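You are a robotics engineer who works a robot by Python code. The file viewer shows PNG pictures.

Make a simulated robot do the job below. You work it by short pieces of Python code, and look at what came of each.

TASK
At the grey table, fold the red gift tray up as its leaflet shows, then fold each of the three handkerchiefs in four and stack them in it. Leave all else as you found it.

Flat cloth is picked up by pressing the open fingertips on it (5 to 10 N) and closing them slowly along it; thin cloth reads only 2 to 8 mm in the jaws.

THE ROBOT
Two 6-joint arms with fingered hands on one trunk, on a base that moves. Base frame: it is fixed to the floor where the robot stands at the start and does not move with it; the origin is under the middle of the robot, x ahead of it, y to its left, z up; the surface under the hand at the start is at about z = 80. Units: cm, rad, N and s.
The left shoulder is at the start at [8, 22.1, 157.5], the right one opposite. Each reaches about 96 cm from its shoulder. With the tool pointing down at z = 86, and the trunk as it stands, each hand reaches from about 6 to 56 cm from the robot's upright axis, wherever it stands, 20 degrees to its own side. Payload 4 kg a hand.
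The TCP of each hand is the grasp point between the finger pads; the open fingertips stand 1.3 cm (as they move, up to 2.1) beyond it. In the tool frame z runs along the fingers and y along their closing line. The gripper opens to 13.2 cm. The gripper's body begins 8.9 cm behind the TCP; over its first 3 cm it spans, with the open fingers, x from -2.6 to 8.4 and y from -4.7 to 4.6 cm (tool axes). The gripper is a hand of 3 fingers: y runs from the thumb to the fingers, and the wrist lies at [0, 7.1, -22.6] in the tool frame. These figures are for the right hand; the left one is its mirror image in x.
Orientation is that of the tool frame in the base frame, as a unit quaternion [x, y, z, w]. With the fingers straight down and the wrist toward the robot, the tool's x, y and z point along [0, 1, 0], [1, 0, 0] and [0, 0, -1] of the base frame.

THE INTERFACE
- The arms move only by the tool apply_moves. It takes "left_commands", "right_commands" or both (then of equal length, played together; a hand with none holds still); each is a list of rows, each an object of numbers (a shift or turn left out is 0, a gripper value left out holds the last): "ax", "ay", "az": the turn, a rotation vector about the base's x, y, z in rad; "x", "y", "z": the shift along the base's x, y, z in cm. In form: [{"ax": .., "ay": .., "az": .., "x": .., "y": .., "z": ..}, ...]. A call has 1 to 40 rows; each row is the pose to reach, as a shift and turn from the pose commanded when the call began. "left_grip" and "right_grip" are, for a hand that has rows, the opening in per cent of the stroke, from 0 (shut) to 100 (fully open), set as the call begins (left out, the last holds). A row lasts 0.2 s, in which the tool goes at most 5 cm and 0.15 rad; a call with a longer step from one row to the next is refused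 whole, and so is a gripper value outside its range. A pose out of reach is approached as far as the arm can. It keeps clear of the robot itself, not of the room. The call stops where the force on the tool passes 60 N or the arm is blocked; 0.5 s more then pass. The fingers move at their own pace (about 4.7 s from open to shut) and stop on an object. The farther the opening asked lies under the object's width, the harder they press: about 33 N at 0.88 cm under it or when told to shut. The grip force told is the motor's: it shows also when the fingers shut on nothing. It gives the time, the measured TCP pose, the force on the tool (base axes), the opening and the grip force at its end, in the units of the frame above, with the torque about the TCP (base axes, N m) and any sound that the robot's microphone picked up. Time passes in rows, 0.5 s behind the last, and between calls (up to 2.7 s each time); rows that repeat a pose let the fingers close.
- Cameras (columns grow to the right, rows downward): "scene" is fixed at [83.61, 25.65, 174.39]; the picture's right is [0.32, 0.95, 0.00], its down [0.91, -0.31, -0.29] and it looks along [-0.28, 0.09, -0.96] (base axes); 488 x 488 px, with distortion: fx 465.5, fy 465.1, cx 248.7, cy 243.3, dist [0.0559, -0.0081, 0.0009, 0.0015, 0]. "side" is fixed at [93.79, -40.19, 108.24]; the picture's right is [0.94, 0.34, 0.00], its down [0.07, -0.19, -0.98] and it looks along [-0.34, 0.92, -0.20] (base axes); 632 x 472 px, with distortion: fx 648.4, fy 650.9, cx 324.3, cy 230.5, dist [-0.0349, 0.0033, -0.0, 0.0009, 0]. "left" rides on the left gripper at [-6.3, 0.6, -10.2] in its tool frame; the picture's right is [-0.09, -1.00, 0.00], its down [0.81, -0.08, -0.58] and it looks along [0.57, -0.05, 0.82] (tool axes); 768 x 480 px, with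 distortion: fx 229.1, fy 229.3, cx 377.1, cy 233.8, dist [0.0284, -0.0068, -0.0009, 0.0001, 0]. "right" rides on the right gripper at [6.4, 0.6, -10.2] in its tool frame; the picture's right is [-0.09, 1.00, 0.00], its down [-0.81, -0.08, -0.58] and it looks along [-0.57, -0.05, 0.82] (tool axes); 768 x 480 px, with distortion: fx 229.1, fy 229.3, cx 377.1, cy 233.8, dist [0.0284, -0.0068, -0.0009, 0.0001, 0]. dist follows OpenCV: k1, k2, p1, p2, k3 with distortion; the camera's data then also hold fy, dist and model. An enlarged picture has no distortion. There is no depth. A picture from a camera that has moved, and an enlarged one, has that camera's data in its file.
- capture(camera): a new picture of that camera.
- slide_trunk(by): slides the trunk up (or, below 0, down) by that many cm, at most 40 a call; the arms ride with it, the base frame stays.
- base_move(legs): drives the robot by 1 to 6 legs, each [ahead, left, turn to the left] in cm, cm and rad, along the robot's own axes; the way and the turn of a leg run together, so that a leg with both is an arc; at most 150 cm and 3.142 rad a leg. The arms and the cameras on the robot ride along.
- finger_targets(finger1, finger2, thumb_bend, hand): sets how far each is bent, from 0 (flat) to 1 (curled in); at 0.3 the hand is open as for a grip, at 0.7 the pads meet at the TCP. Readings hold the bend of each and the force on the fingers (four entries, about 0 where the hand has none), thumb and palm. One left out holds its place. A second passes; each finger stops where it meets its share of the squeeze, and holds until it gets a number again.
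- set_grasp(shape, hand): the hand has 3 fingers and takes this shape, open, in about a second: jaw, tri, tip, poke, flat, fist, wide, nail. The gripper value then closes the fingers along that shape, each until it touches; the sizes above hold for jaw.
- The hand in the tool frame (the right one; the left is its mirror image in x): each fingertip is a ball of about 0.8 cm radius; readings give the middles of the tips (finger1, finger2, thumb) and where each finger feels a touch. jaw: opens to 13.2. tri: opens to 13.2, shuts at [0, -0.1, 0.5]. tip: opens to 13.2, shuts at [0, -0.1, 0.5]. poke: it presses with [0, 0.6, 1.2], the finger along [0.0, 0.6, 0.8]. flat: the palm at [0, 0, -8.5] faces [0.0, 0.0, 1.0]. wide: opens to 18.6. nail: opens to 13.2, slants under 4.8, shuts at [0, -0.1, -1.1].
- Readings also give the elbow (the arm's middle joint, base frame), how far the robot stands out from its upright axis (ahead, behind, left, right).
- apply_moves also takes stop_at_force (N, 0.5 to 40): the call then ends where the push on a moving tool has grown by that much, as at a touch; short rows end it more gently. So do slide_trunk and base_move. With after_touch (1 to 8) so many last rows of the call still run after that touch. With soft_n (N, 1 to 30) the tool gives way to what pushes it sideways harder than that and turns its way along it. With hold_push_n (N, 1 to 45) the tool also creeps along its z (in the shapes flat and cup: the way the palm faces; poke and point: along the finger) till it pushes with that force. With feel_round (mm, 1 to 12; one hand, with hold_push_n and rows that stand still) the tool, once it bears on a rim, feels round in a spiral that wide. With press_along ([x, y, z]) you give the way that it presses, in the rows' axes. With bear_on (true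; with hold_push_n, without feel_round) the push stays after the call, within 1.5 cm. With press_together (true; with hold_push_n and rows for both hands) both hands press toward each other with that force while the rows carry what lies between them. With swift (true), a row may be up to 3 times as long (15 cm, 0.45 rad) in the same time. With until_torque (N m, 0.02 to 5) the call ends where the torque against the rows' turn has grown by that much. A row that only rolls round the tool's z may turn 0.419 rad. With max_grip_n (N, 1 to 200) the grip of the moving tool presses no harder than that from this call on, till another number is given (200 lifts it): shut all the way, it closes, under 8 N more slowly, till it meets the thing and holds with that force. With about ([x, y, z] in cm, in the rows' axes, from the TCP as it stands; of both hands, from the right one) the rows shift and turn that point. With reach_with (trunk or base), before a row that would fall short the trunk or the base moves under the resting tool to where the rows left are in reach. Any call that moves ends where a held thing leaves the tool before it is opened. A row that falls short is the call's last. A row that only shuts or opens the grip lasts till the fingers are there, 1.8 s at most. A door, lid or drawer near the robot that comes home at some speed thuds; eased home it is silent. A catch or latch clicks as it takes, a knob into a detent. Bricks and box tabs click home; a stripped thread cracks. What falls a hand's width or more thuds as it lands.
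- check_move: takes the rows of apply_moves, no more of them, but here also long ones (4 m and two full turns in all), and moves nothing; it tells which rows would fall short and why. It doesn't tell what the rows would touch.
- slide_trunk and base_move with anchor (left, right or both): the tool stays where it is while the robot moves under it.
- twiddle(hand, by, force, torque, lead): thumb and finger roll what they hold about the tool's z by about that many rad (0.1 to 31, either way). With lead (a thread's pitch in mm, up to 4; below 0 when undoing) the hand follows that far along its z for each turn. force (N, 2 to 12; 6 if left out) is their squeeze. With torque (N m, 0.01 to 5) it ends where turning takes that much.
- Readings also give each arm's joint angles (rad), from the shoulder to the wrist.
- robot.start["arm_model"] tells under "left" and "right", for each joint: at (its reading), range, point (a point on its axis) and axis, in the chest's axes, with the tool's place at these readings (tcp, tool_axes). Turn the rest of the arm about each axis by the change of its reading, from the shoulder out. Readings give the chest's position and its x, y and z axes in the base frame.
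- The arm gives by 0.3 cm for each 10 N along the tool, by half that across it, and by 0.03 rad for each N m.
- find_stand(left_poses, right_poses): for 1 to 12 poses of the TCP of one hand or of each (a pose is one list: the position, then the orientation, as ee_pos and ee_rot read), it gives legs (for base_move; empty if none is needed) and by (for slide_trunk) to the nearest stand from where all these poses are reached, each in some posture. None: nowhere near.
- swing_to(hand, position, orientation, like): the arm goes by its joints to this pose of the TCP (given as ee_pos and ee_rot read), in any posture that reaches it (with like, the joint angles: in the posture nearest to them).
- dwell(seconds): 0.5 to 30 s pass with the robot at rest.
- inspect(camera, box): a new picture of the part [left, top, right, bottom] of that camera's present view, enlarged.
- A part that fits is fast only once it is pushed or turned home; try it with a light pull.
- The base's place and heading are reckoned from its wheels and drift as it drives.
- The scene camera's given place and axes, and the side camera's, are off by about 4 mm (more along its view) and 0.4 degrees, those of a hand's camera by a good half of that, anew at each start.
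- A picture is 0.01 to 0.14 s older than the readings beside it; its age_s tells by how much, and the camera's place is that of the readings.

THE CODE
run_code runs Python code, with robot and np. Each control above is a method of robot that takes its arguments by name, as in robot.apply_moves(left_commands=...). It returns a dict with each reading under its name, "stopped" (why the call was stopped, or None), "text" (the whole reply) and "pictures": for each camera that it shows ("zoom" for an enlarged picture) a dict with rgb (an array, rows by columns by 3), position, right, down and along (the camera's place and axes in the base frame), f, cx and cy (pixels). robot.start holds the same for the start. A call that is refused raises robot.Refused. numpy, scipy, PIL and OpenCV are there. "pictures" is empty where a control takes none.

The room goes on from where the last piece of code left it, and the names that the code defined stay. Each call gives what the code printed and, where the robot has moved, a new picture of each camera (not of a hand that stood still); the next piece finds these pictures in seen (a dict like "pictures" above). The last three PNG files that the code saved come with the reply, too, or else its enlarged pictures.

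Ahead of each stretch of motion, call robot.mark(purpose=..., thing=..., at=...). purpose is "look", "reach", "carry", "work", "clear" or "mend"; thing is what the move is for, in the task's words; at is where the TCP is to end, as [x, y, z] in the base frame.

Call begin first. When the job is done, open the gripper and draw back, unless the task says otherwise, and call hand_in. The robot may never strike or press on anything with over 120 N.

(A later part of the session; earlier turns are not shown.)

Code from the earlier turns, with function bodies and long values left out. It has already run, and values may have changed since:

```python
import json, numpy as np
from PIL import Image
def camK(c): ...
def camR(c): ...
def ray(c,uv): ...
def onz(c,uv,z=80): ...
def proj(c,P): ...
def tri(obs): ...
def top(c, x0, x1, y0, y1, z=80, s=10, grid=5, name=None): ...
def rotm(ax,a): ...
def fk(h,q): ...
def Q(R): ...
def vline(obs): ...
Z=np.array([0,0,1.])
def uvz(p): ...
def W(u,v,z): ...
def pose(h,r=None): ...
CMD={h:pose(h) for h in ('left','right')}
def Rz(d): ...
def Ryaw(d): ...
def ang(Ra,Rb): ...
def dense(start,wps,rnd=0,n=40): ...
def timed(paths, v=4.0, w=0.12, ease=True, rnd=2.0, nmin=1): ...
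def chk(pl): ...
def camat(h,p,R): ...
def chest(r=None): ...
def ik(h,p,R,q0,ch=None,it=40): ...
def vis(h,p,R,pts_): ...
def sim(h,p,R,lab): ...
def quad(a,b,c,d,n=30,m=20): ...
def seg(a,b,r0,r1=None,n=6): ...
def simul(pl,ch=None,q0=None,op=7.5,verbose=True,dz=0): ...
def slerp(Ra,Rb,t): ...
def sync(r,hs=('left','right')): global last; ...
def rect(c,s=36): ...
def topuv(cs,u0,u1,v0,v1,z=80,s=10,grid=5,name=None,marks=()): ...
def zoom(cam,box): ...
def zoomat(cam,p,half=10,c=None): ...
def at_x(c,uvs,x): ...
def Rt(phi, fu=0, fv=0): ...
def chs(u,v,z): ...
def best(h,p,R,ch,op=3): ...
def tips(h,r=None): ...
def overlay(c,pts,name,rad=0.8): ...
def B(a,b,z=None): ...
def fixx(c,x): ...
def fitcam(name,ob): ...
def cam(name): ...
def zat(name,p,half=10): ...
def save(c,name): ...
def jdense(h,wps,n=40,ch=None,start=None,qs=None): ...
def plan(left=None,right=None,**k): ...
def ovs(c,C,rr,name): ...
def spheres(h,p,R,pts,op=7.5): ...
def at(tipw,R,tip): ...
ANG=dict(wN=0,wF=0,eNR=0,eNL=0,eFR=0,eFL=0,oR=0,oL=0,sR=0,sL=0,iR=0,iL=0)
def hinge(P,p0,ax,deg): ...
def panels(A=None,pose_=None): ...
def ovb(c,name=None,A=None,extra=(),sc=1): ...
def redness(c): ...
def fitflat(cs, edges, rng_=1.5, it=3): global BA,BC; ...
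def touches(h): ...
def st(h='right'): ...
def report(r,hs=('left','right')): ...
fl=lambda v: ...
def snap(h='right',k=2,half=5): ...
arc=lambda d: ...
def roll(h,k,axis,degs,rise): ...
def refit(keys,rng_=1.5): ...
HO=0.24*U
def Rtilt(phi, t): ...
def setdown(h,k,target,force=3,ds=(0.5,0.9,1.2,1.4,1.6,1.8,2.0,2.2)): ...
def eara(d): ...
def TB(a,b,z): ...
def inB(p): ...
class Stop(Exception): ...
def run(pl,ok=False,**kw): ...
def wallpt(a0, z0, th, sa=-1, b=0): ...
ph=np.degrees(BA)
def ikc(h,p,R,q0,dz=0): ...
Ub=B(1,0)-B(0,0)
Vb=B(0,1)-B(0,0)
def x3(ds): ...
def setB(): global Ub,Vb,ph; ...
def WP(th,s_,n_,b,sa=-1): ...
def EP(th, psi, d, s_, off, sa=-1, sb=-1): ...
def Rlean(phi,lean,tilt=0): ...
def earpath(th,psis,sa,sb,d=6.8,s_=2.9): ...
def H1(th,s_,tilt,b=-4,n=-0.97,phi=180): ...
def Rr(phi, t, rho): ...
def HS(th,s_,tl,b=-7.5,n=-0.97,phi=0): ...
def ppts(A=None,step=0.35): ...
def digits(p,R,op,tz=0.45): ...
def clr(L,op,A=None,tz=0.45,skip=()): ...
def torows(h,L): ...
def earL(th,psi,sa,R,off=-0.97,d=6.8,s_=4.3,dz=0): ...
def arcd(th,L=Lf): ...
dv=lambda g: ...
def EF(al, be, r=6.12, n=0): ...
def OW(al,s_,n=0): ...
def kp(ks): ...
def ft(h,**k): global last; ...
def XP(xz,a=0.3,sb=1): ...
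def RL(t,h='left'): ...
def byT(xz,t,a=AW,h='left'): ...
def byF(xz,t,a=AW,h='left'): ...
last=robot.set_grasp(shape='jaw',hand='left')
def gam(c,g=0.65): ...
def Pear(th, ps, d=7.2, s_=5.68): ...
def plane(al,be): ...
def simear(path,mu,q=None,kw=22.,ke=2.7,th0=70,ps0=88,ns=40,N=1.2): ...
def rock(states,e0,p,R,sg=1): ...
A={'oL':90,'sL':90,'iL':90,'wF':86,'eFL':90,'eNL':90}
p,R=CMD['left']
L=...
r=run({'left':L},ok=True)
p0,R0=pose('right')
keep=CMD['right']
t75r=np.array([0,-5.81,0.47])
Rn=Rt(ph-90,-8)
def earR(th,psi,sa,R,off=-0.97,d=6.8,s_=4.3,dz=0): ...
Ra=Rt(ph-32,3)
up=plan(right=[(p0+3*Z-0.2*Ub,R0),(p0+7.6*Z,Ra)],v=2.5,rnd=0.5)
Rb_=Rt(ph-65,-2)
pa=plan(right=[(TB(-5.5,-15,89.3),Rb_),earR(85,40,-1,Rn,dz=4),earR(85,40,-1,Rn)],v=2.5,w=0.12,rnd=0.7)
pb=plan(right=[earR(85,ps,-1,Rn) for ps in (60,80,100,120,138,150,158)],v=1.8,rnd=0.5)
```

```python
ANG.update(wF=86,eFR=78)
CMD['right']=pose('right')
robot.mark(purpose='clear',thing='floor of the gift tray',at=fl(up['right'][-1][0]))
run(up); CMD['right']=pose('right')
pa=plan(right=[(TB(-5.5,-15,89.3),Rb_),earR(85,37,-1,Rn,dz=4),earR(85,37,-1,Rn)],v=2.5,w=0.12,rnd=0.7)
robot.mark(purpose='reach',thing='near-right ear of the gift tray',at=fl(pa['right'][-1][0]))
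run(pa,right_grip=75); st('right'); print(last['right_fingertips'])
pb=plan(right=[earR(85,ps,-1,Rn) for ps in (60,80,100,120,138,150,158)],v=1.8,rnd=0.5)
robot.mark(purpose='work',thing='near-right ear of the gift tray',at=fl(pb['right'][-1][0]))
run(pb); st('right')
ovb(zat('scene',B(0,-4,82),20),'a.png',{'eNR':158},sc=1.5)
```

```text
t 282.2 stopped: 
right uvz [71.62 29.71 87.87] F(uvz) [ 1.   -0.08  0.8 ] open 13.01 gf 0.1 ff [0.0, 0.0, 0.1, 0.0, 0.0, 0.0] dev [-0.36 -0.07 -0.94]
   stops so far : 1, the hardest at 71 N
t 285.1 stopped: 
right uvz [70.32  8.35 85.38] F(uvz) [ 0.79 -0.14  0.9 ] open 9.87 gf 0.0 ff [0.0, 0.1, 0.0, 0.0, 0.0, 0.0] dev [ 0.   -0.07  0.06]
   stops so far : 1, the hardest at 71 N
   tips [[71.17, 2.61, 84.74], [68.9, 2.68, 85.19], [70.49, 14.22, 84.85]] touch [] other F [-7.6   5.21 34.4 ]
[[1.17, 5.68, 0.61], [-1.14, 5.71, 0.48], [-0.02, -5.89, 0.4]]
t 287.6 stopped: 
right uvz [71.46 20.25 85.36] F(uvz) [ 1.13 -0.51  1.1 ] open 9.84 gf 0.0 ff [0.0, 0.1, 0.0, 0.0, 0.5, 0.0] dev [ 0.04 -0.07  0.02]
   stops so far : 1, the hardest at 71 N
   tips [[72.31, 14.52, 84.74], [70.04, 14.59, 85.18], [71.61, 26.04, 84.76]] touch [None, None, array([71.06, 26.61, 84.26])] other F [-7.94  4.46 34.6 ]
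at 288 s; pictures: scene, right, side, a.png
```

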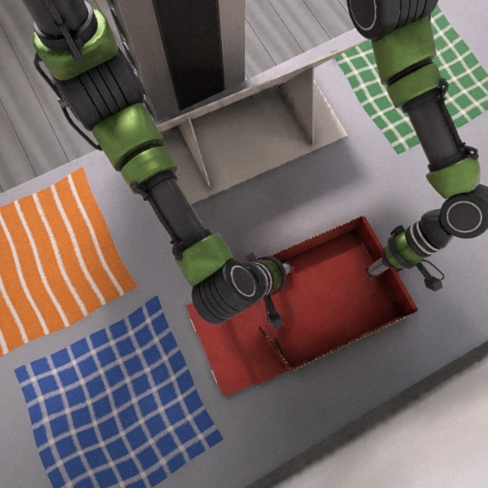

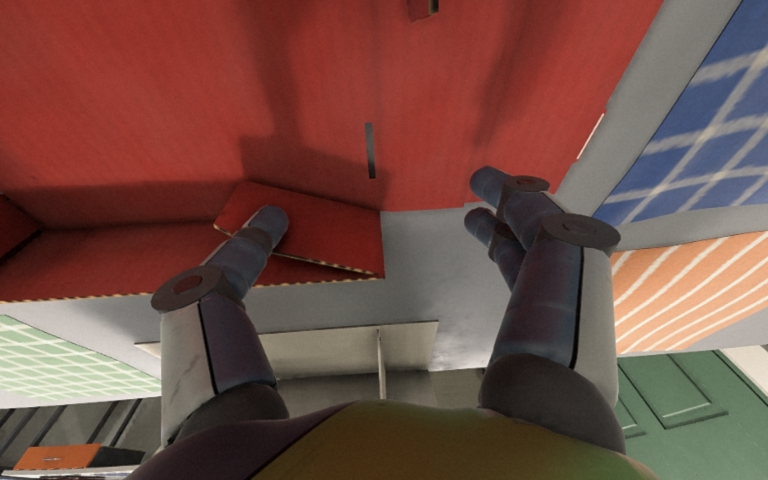

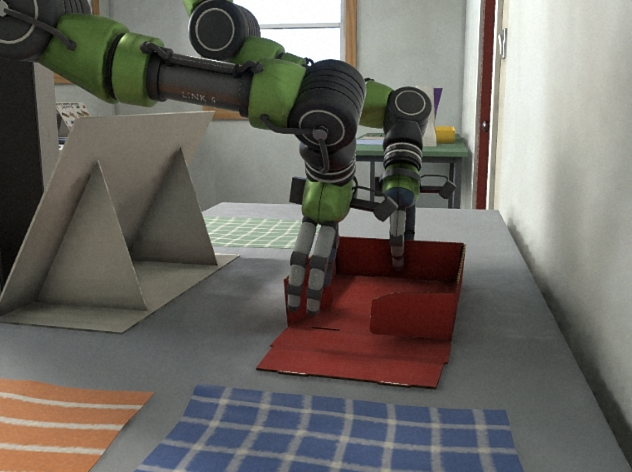

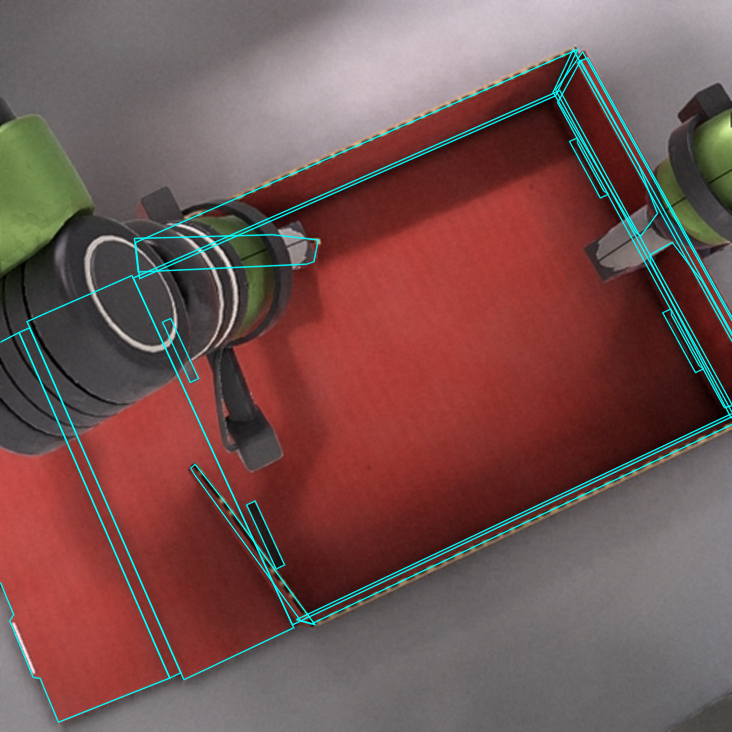

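```python
ANG.update(eNR=86)
CMD['right']=pose('right'); tfr=np.array([0,2.52,-1.07]); Rk=Rtilt(ph-94,-12); Rm=Rt(ph-91,-4)
pa=plan(right=[(at(TB(-6.2,-7.5,87.2),Rn,t75r),Rn),(at(TB(-4,-11,89.6),Rm,t75r),Rm),(TB(-1,-23,88.5),Rtilt(ph-93,-8)),(at(TB(-0.6,-27.6,83.5),Rk,tfr),Rk),(at(TB(-0.6,-27.6,81.6),Rk,tfr),Rk)],v=1.5,rnd=0.8)
n=len(pa['right']); p,R=CMD['left']; Rh=Rtilt(ph+90,6); tf72=np.array([0,5.6,0.53]); tt72=np.array([0,-5.65,0.42])
ph_=at(TB(0,14.65,82.0),Rh,tf72); ph_[2]=81.6-(Rh@tt72)[2]; print(n,inB(ph_+Rh@tt72-HO),inB(ph_+Rh@tf72-HO),inB(p-HO))
L=[]
for i in range(n):
    t=min(1,max(0,(i-0.5)/16)); q=p+(ph_-p)*t; q[2]=p[2]+1.2*min(1,(i+1)/2)*(1-t)+(ph_[2]-p[2])*t; L.append((q,slerp(R,Rh,t)))
pa['left']=L; simul(pa,op=5); print(clr(pa['right'],np.interp(np.arange(n),[0,11],[5.8,2.6])))
robot.mark(purpose='reach',thing='right end flap of the gift tray',at=fl(pa['right'][-1][0]))
run(pa,left_grip=72,right_grip=26,ok=True); st('left'); st('right'); print(last['right_fingertips'])
print([inB(t-HO).round(2).tolist() for t in tips('left')],[inB(t-HO).round(2).tolist() for t in tips('right')])
```

```text
17 [ 0.16  3.46 81.6 ] [-0.24 14.63 82.86] [-0.24 13.91 81.73]
left n 17 ikerr 0.000 margin 0.67 (j5 row 1) stand 7.3 (row 2) wall 13.5 q [-0.19  0.27  0.    1.    0.61 -1.24  1.54]
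right n 17 ikerr 0.000 margin 0.40 (j5 row 9) stand 4.1 (row 0) wall 17.6 q [ 0.34  0.23  0.    0.92  0.86 -1.48  1.1 ]
arm-arm 17.0 (row 1)
wN2.6 wN3.2 eNR3.9 eNR2.9 eNR2.4 eNR2.2 eNR2.1 eNR2.7 eNR3.8 eFR4.7 eFR5.2 iR4.8 iR3.5 iR2.1 iR0.9 iR0.0 iR-0.2
t 292.4 stopped: 
right uvz [76.72  7.81 81.09] F(uvz) [1.7  0.41 0.6 ] open 3.41 gf 0.1 ff [0.2, 0.0, 0.1, 0.1, 0.0, 0.0] dev [-0.02 -0.04  0.06]
left uvz [80.26 41.75 82.68] F(uvz) [ 1.52 -0.58  0.5 ] open 9.41 gf 0.0 ff [0.0, 0.0, 0.0, 0.0, 0.0, 0.1] dev [ 0.03 -0.04 -0.03]
   stops so far : 1, the hardest at 71 N
   tips [[81.78, 47.2, 82.87], [79.28, 47.32, 82.83], [80.07, 36.16, 81.65]] touch [] other F [1.7  0.41 0.6 ]
   tips [[77.65, 5.03, 81.71], [75.24, 5.33, 81.69], [76.95, 10.1, 82.61]] touch [] other F [ 1.52 -0.58  0.5 ]
[[1.25, 2.48, -1.11], [-1.17, 2.48, -1.08], [-0.05, -2.55, -1.06]]
[[1.06, 14.69, 82.87], [-1.44, 14.6, 82.83], [0.26, 3.54, 81.65]] [[0.38, -27.68, 81.71], [-2.03, -27.58, 81.69], [-0.72, -22.68, 82.61]]
at 292 s; pictures: scene, right, left, side
```

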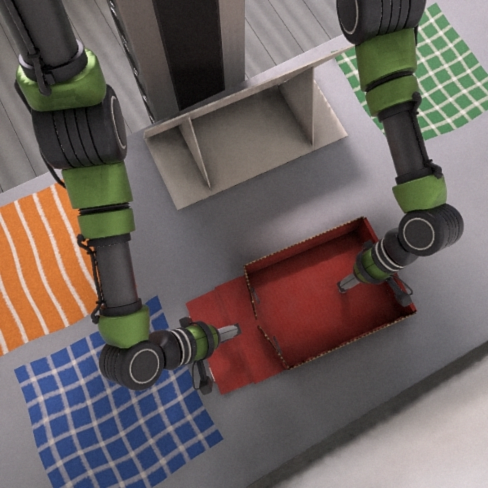

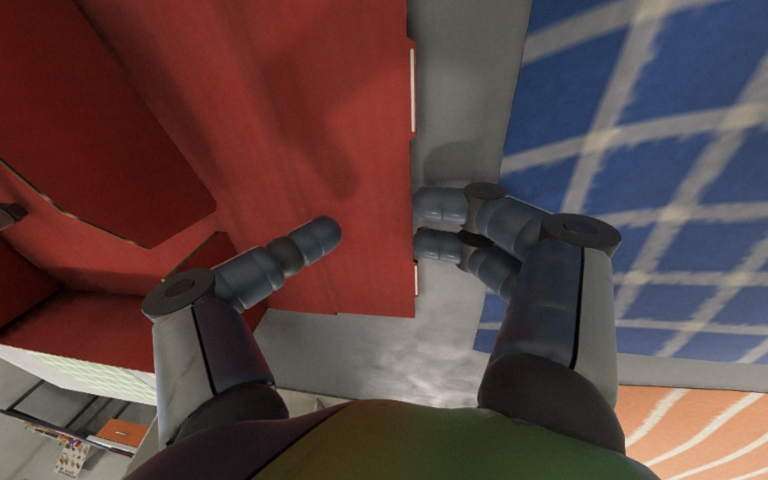

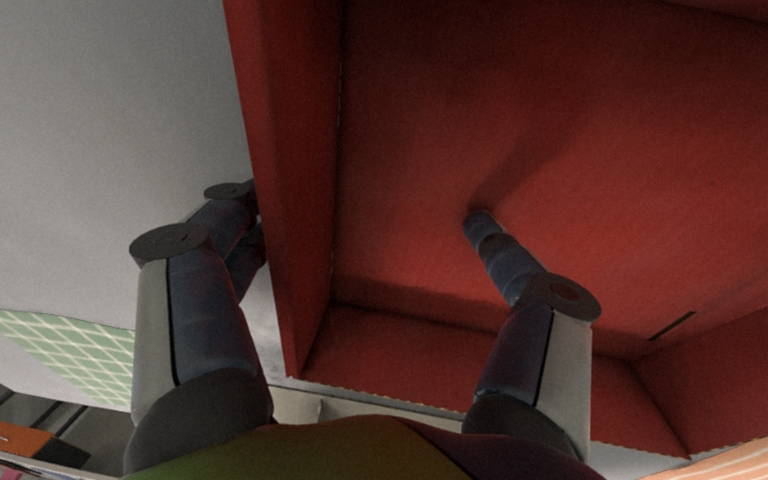

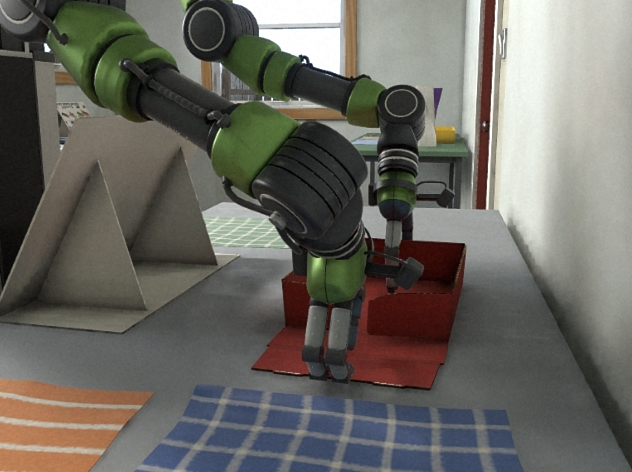

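```python
p,R=CMD['left']
robot.mark(purpose='work',thing='floor of the gift tray (hold it down)',at=fl(p-0.6*Z))
run({'left':[(p-0.35*Z,R)]+[(p-0.45*Z,R)]*7},hold_push_n=24,press_along=[0,0,-1],bear_on=True); st('left')
refit(['R','Rs'],1.3); setB()
print([inB(t-HO).round(2).tolist() for t in tips('left')],[inB(t-HO).round(2).tolist() for t in tips('right')])
ovb(zat('scene',B(0,-4,82),24),'a.png',sc=2); ovb(zat('right',tips('right')[:2].mean(0),7),'b.png',extra=tips('right'))
```

```text
t 294.1 stopped: 
left uvz [80.32 41.64 82.06] F(uvz) [-3.83  4.14 25.1 ] open 9.53 gf 0.0 ff [0.1, 0.0, 0.0, 0.0, 25.2, 0.0] dev [0. 0. 0.]
   stops so far : 1, the hardest at 71 N
   tips [[81.9, 47.08, 82.01], [79.4, 47.21, 81.96], [79.99, 36.06, 81.15]] touch [None, None, array([79.81, 35.6 , 80.3 ])] other F [1.58 0.33 0.9 ]
blank [79.04 32.49] deg -5.76 n 41 mad 0.01
[[0.9, 14.76, 82.01], [-1.6, 14.64, 81.96], [0.11, 3.6, 81.15]] [[0.78, -27.45, 81.77], [-1.64, -27.4, 81.75], [-0.42, -22.48, 82.67]]
at 294 s; pictures: scene, left, side, a.png, b.png
```

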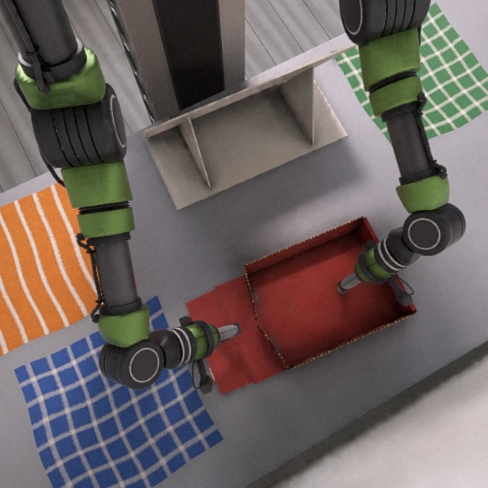

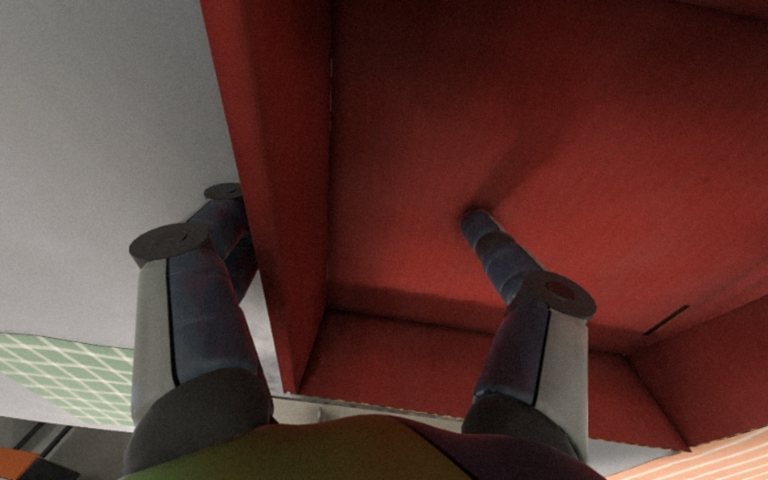

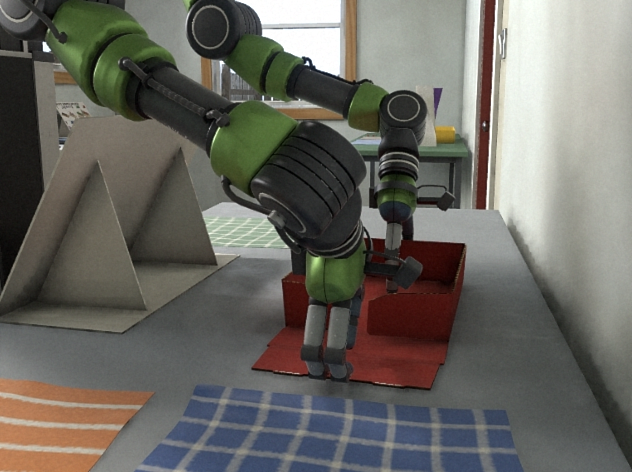

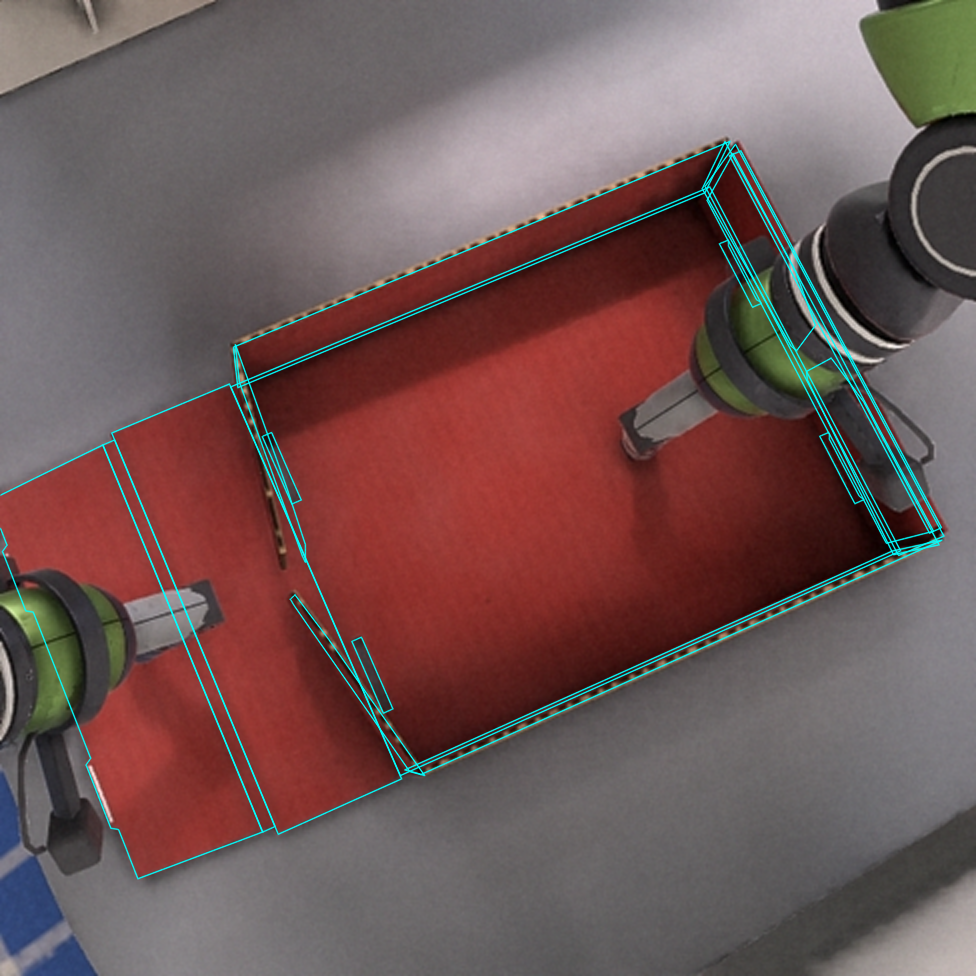

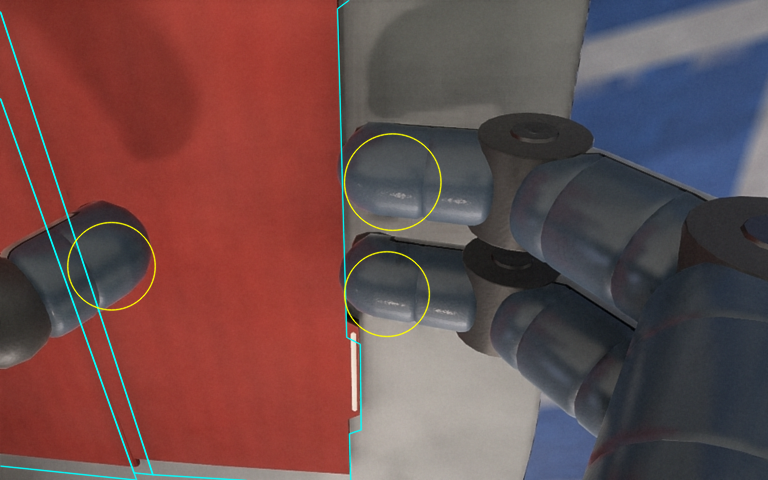

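```python
ANG.update(eNR=80)
p,R=CMD['right']; c=tips('right')[:2].mean(0); A_=rotm(Z,np.radians(-4)); p1=c+A_@(p-c)-0.08*Vb; R1=A_@R
robot.mark(purpose='work',thing='right end flap of the gift tray (lift its edge)',at=fl(p1+1.6*Z))
run({'right':[(p1-d*Z,R1) for d in (0.35,0.6,0.75,0.87,0.99,1.1,1.2,1.3)]},stop_at_force=3); st('right'); print([inB(t-HO).round(2) for t in tips('right')])
def arcR(th,L=13.07): t=np.radians(th); return L*(1-np.cos(t))*Vb+L*np.sin(t)*Z
p,R=CMD['right']; p=p+0.45*Vb
rows=[(p-0.2*Vb,R)]+[(p,R)]*5+[(p+arcR(t),R) for t in (0.7,1.8,3.2,4.8,6.5,8.2,9.7,10.7,11.2)]
run({'right':rows},hold_push_n=8,press_along=fl(Vb)); st('right'); print([inB(t-HO).round(2) for t in tips('right')])
if last['right_finger forces'][1]>4 and last['right_finger forces'][0]<3:
    ft('right',finger1=0.5)
    if last['right_finger forces'][1]>2.5:
        ft('right',finger1=0.66)
c=zat('right',tips('right')[:2].mean(0),5); Image.fromarray(c['rgb']).save('a.png')
```

```text
t 296.1 stopped: stopped in row 7 (right hand): the force on the tool changed by as much as was asked; the commanded pose now l
right uvz [76.77  7.75 80.2 ] F(uvz) [1.05 0.22 2.1 ] open 3.42 gf 0.1 ff [0.3, 0.5, 0.0, 0.0, 0.1, 0.0] dev [0. 0. 0.]
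   stops so far : 1, the hardest at 71 N
   tips [[77.51, 4.92, 80.82], [75.14, 5.37, 80.79], [77.14, 10.02, 81.72]] touch [array([77.47,  4.98, 80.  ]), array([75.19,  5.36, 80.  ]), None] other F [-3.56  5.1  23.8 ]
[array([  0.77, -27.63,  80.82]), array([ -1.64, -27.42,  80.79]), array([ -0.11, -22.59,  81.72])]
t 299.8 stopped: 
right uvz [76.88  8.26 82.79] F(uvz) [-0.73 -8.1   1.9 ] open 3.37 gf 0.1 ff [0.0, 9.0, 0.0, 0.0, 0.0, 0.0] dev [0. 0. 0.]
   stops so far : 1, the hardest at 71 N
   tips [[77.64, 5.57, 83.51], [75.24, 5.88, 83.37], [77.25, 10.53, 84.32]] touch [None, array([74.96,  6.62, 82.68]), None] other F [-2.8  7.1 23.3]
[array([  0.83, -26.96,  83.51]), array([ -1.59, -26.9 ,  83.37]), array([ -0.05, -22.08,  84.32])]
ft {'finger1': 0.5} None [0.52, 0.65, 0.48] [0.1, 9.0, 0.0, 0.0, 0.0, 0.1] F [-0.85 -8.79  2.1 ] [[0.62, -28.17, 81.64], [-1.59, -26.89, 83.38], [-0.05, -22.07, 84.33]] [None, array([74.94,  6.55, 82.73]), None]
ft {'finger1': 0.66} None [0.69, 0.69, 0.48] [4.5, 10.2, 0.0, 0.0, 0.1, 0.1] F [ -1.84 -12.06   3.2 ] [[0.89, -25.53, 82.13], [-1.57, -26.69, 83.82], [-0.07, -22.21, 84.38]] [array([77.74,  6.59, 83.01]), array([75.  ,  6.82, 83.08]), None]
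at 303 s; pictures: scene, right, side, a.png
```

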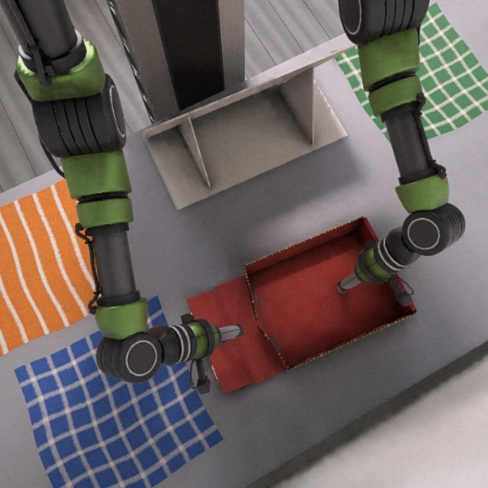

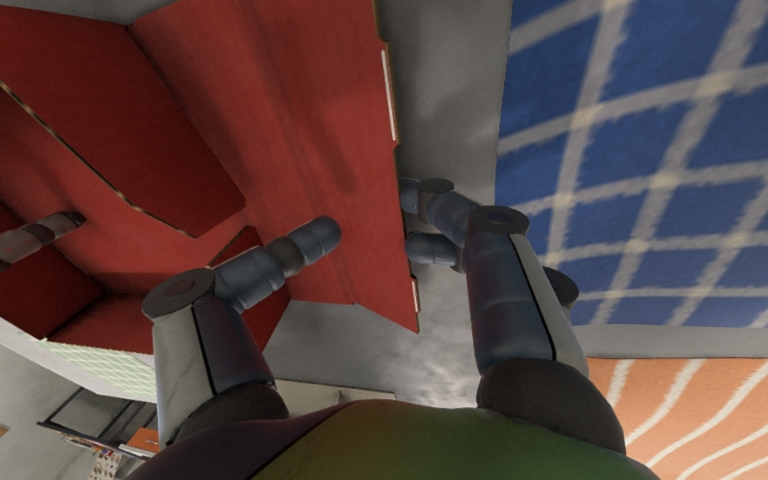

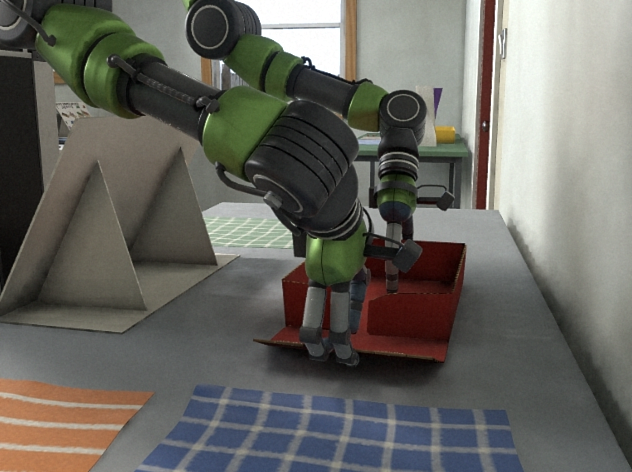

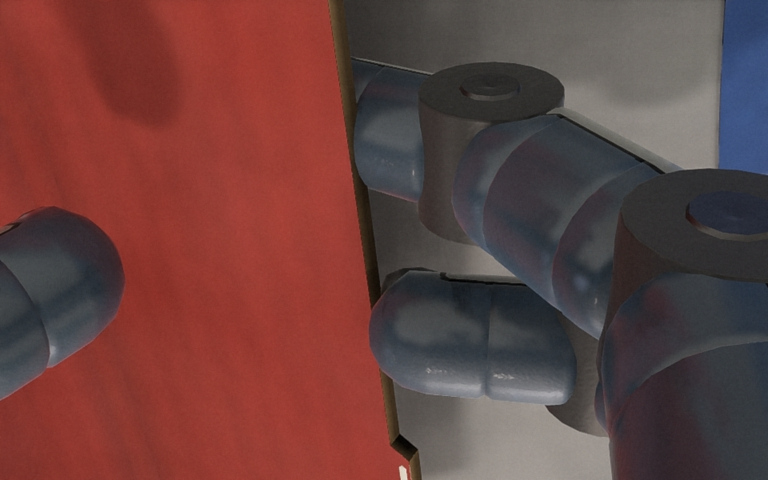

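```python
ft('right',finger2=0.5)
CMD['right']=pose('right'); p,R=CMD['right']; f1=np.array([1.21,1.45,0.35]); print((tips('right')[0]-p)@R)
ks=[(22,12),(35,15),(50,16),(65,17),(78,17),(87,18)]
wps=[(at(XP(EF(al,be,4.6,0.95),0.8,-1),R,f1),R) for al,be in ks]
pa=plan(right=wps,v=1.2,rnd=0.3); simul(pa,op=3)
robot.mark(purpose='work',thing='right end wall of the gift tray (raise it)',at=fl(pa['right'][-1][0]))
run(pa); st('right')
A={'oR':86,'sR':8,'iR':8,'eNR':88,'eFR':88}
ovb(cam('right'),'a.png',A,extra=tips('right'),sc=1.5); ovb(gam(cam('left')),'b.png',A,sc=1.5)
```

```text
ft {'finger2': 0.5} None [0.62, 0.51, 0.48] [1.4, 0.0, 0.0, 0.0, 0.0, 0.0] F [ 1.2  -1.23  0.  ] [[0.87, -26.2, 81.8], [-1.8, -28.24, 82.06], [-0.07, -21.88, 84.26]] [array([77.56,  6.14, 82.73]), None, None]
[1.27 2.07 0.53]
right n 16 ikerr 0.000 margin 0.47 (j5 row 7) stand 5.4 (row 15) wall 16.9 q [ 0.03  0.04  0.    1.51  0.89 -1.44  1.65]
arm-arm 11.5 (row 15)
t 308.1 stopped: 
right uvz [77.85 20.63 92.35] F(uvz) [ 0.33 -0.97  0.9 ] open 3.55 gf 0.5 ff [1.2, 0.1, 0.1, 0.0, 0.0, 0.0] dev [ 0.05 -0.01 -0.05]
   stops so far : 1, the hardest at 71 N
   tips [[78.74, 18.49, 91.43], [75.87, 16.74, 91.69], [78.24, 22.89, 93.89]] touch [array([78.75, 19.32, 91.25]), None, None] other F [-2.62  5.24 24.  ]
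at 308 s; pictures: scene, right, side, a.png, b.png
```

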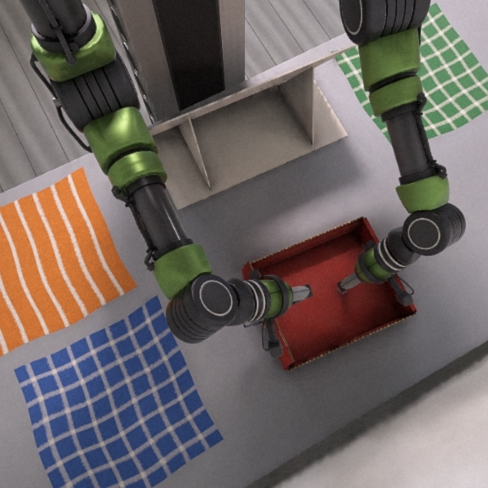

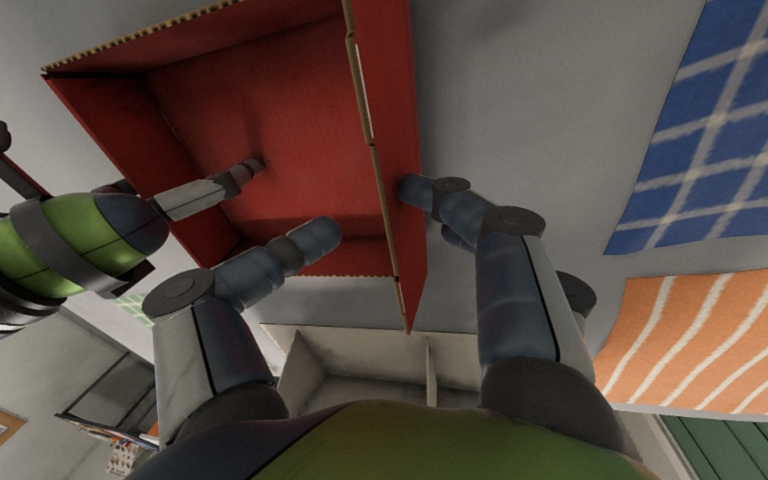

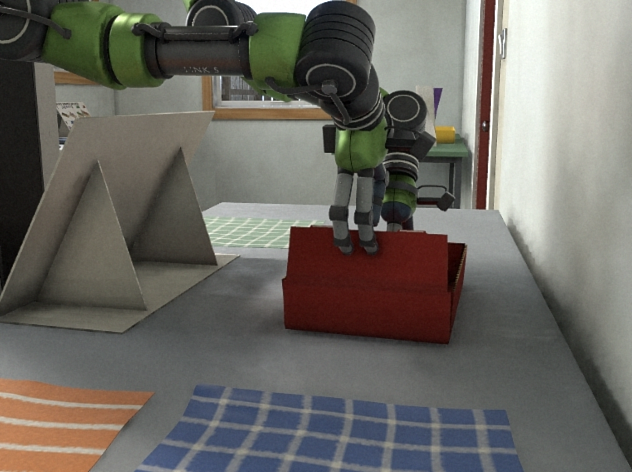

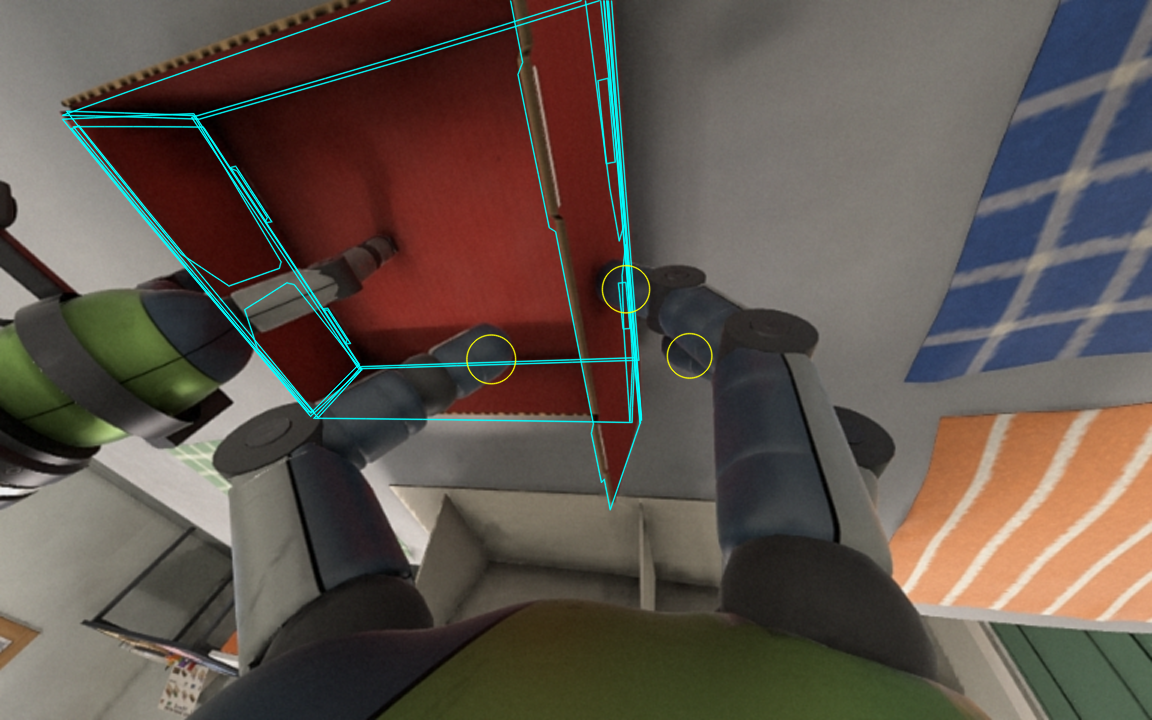

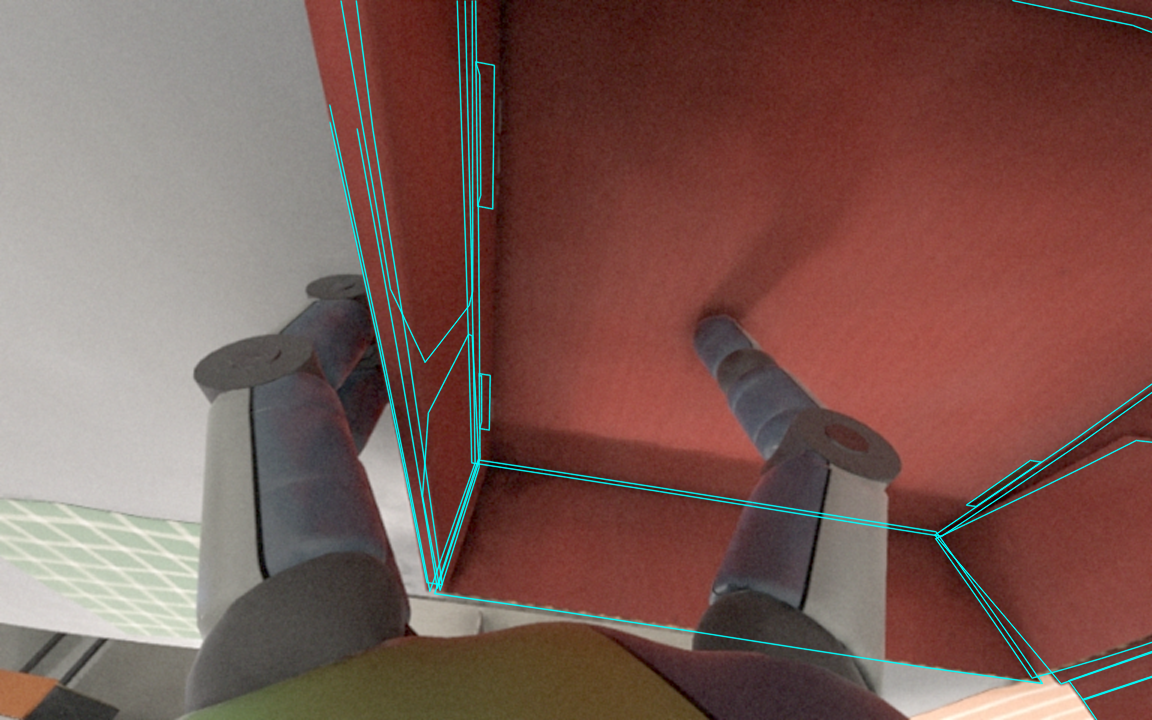

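```python
CMD['right']=pose('right'); p0,R0=CMD['right']; f1=(tips('right')[0]-p0)@R0; Rr18=RL(18,'right')
back=[(at(XP((4,92.0),0.8,-1),R0,f1),R0),(at(XP((9.5,91.8),0.8,-1),R0,f1),R0),(at(XP((13,92.0),1.0,-1),Rr18,f1),Rr18)]
pa=plan(right=back,v=2.2,rnd=0.7); simul(pa,op=3)
robot.mark(purpose='reach',thing='right inner wall of the gift tray',at=fl(byT((11.4,88.6),24,0,'right')[0]))
run(pa)
last=robot.set_grasp(shape='jaw',hand='right'); report(last)
A={'oR':41,'sR':0.5,'iR':0.5,'eNR':80,'eFR':80}
ovb(cam('right'),'a.png',A,extra=tips('right'),sc=1.5); ovb(zat('scene',B(0,-8,82),20),'b.png',A,sc=1.5)
```

```text
right n 8 ikerr 0.000 margin 0.19 (j5 row 7) stand 5.4 (row 0) wall 16.9 q [ 0.38  0.14  0.    1.38  0.96 -1.82  1.34]
arm-arm 12.4 (row 0)
t 310.2 stopped: 
right uvz [76.53  8.03 93.16] F(uvz) [1.69 0.92 0.4 ] open 3.13 gf 0.1 ff [0.0, 0.1, 0.0, 0.1, 0.1, 0.0] dev [0.06 0.01 0.05]
   stops so far : 1, the hardest at 71 N
t 311.1 stopped: 
left uvz [80.33 41.68 82.03] F(uvz) [-2.77  4.96 23.1 ] open 9.43 gf 0.0 ff [0.0, 0.0, 0.0, 0.0, 23.7, 0.0] dev [ 0.02  0.04 -0.03]
right uvz [76.53  8.01 93.17] F(uvz) [1.5  0.44 0.9 ] open 13.07 gf 0.0 ff [0.0, 0.0, 0.0, 0.0, 0.0, 0.0] dev [ 0.05 -0.01  0.06]
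   stops so far : 1, the hardest at 71 N
at 311 s; pictures: scene, right, side, a.png, b.png
```

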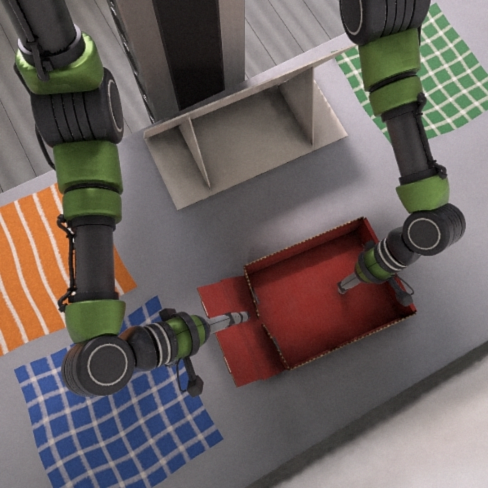

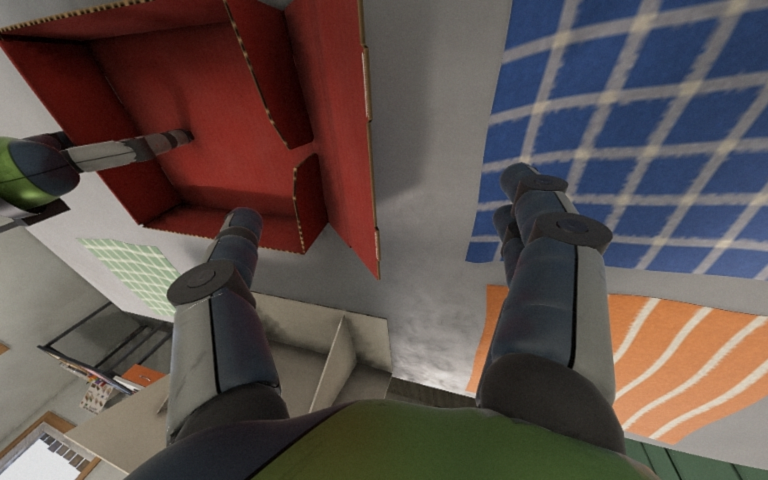

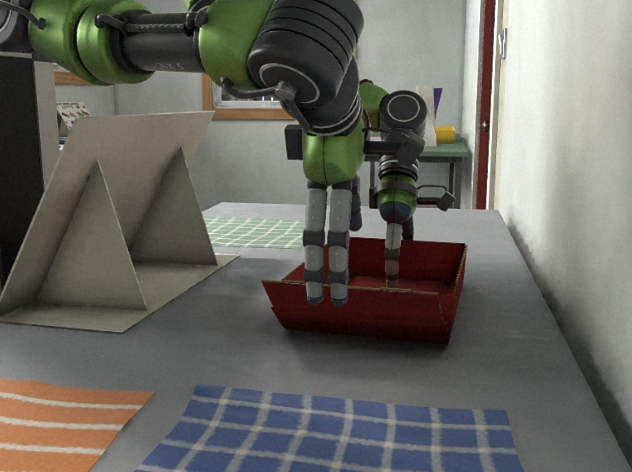

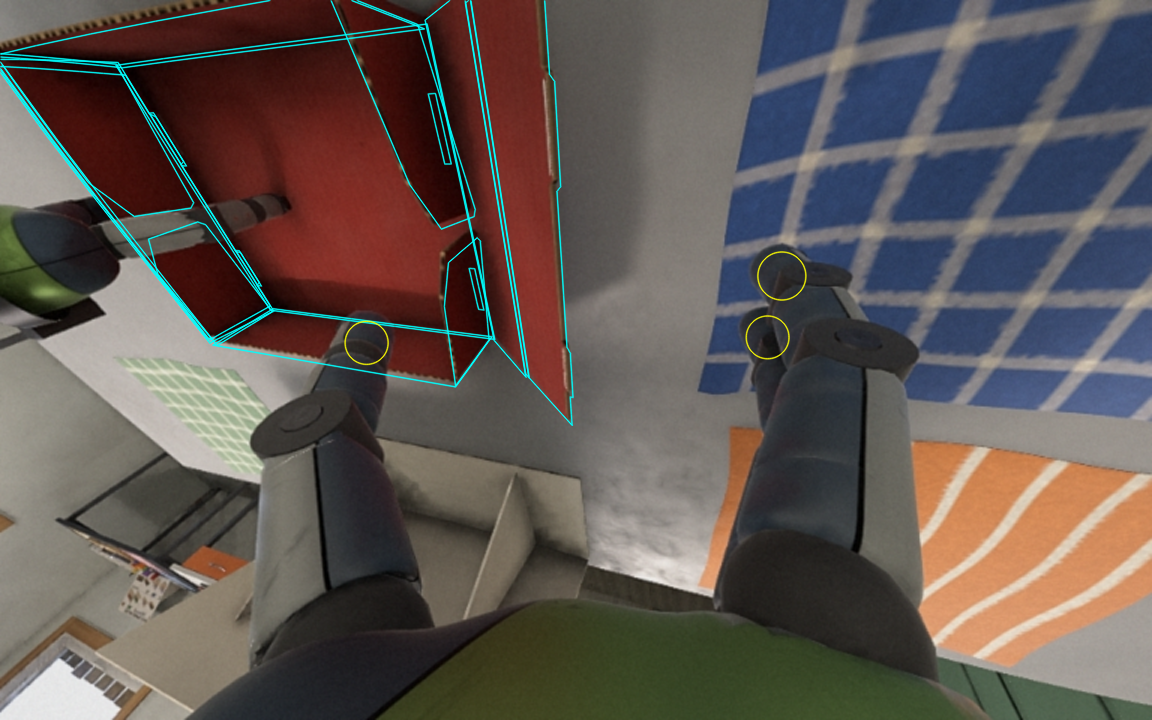

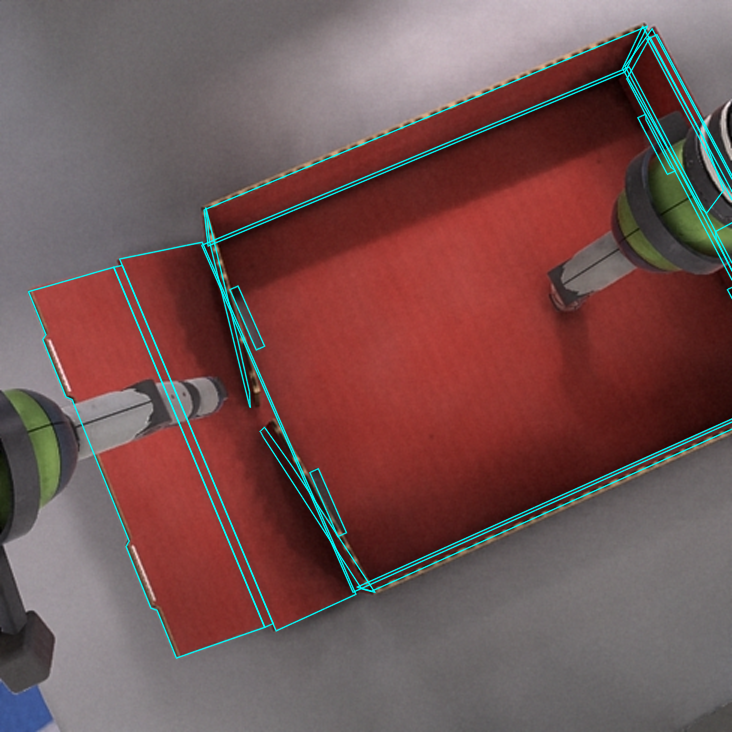

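```python
CMD['right']=pose('right'); dx=np.array([0.45,0]); h='right'
T_=lambda xz,t:byT(np.array(xz)+dx,t,0,h); F_=lambda xz,t:byF(np.array(xz)+dx,t,0,h)
pa=plan(right=[T_((12.1,92.0),23),T_((11.7,88.1),24)],v=0.62,w=0.02,rnd=0.5); simul(pa,op=4); print(len(pa['right']))
keep=CMD['right']; CMD['right']=pa['right'][-1]
ks=[T_((10.7,88.0),24)]+[T_(EF(al,be)+(1.0,-d),24) for al,be,d in ((55,5,0.9),(66,10,1.2))]+[T_(EF(al,be,r,1.0),t) for al,be,r,t in ((78,14,4.6,25),(88,18,4.6,26),(90.5,35,4.6,27),(90.5,52,4.5,28))]+[F_((1.15,86.9),28),F_((1.25,86.2),27),F_((1.35,85.4),26),F_((1.35,85.05),21)]
pb=plan(right=ks,v=1.0,w=0.05,rnd=0.3); simul(pb,op=3); CMD['right']=keep
print(chk({'right':pa['right']+pb['right']})['text'][:120])
run(pa,right_grip=32); print(last['right_fingertips'],[inB(t-HO).round(2).tolist() for t in tips('right')])
assert abs(last['right_opening']-4.2)<0.4
robot.mark(purpose='work',thing='right inner wall of the gift tray (roll it over)',at=fl(pb['right'][-1][0]))
run(pb); st('right'); print([inB(t-HO).round(2).tolist() for t in tips('right')])
A={'oR':88,'sR':48,'iR':48,'eNR':90,'eFR':90}
ovb(cam('right'),'a.png',A,extra=tips('right'),sc=1.5); ovb(gam(cam('left')),'b.png',A,sc=1.5); ovb(gam(zat('scene',B(0,-9,84),15)),'c.png',A,sc=1.5)
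```

```text
right n 16 ikerr 0.000 margin 0.14 (j5 row 7) stand 7.3 (row 0) wall 17.8 q [ 0.5   0.28  0.    0.97  0.97 -1.79  1.07]
arm-arm 23.6 (row 0)
16
right n 23 ikerr 0.000 margin 0.22 (j5 row 0) stand 6.5 (row 22) wall 16.4 q [ 0.13  0.15  0.    1.15  1.05 -1.49  1.3 ]
arm-arm 12.6 (row 22)
every row is in reach
right fingertips at the last pose, as now bent (base frame): [[75.1, 26.9, 83.4], [72.7, 26.5, 83.
t 314.9 stopped: 
right uvz [76.51  4.25 87.29] F(uvz) [1.54 0.64 1.  ] open 4.15 gf 0.0 ff [0.0, 0.0, 0.0, 0.1, 0.0, 0.0] dev [-0.03  0.01 -0.06]
   stops so far : 1, the hardest at 71 N
[[1.26, 2.87, 0.48], [-1.17, 2.88, 0.49], [-0.07, -2.96, 0.34]] [[1.18, -30.81, 85.72], [-1.25, -30.9, 85.72], [-0.33, -25.54, 88.13]]
t 320.1 stopped: 
right uvz [77.95 20.01 86.6 ] F(uvz) [2.82 0.41 4.  ] open 4.37 gf 0.1 ff [0.0, 0.1, 0.0, 0.0, 2.9, 0.0] dev [0.03 0.11 0.06]
   stops so far : 1, the hardest at 71 N
   tips [[79.02, 17.4, 85.15], [76.6, 17.57, 85.14], [78.14, 23.04, 87.37]] touch [None, None, array([78.32, 23.51, 86.41])] other F [-2.16  4.96 23.5 ]
[[1.02, -15.06, 85.15], [-1.41, -15.14, 85.14], [-0.43, -9.54, 87.37]]
at 320 s; pictures: scene, right, side, a.png, b.png, c.png
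```

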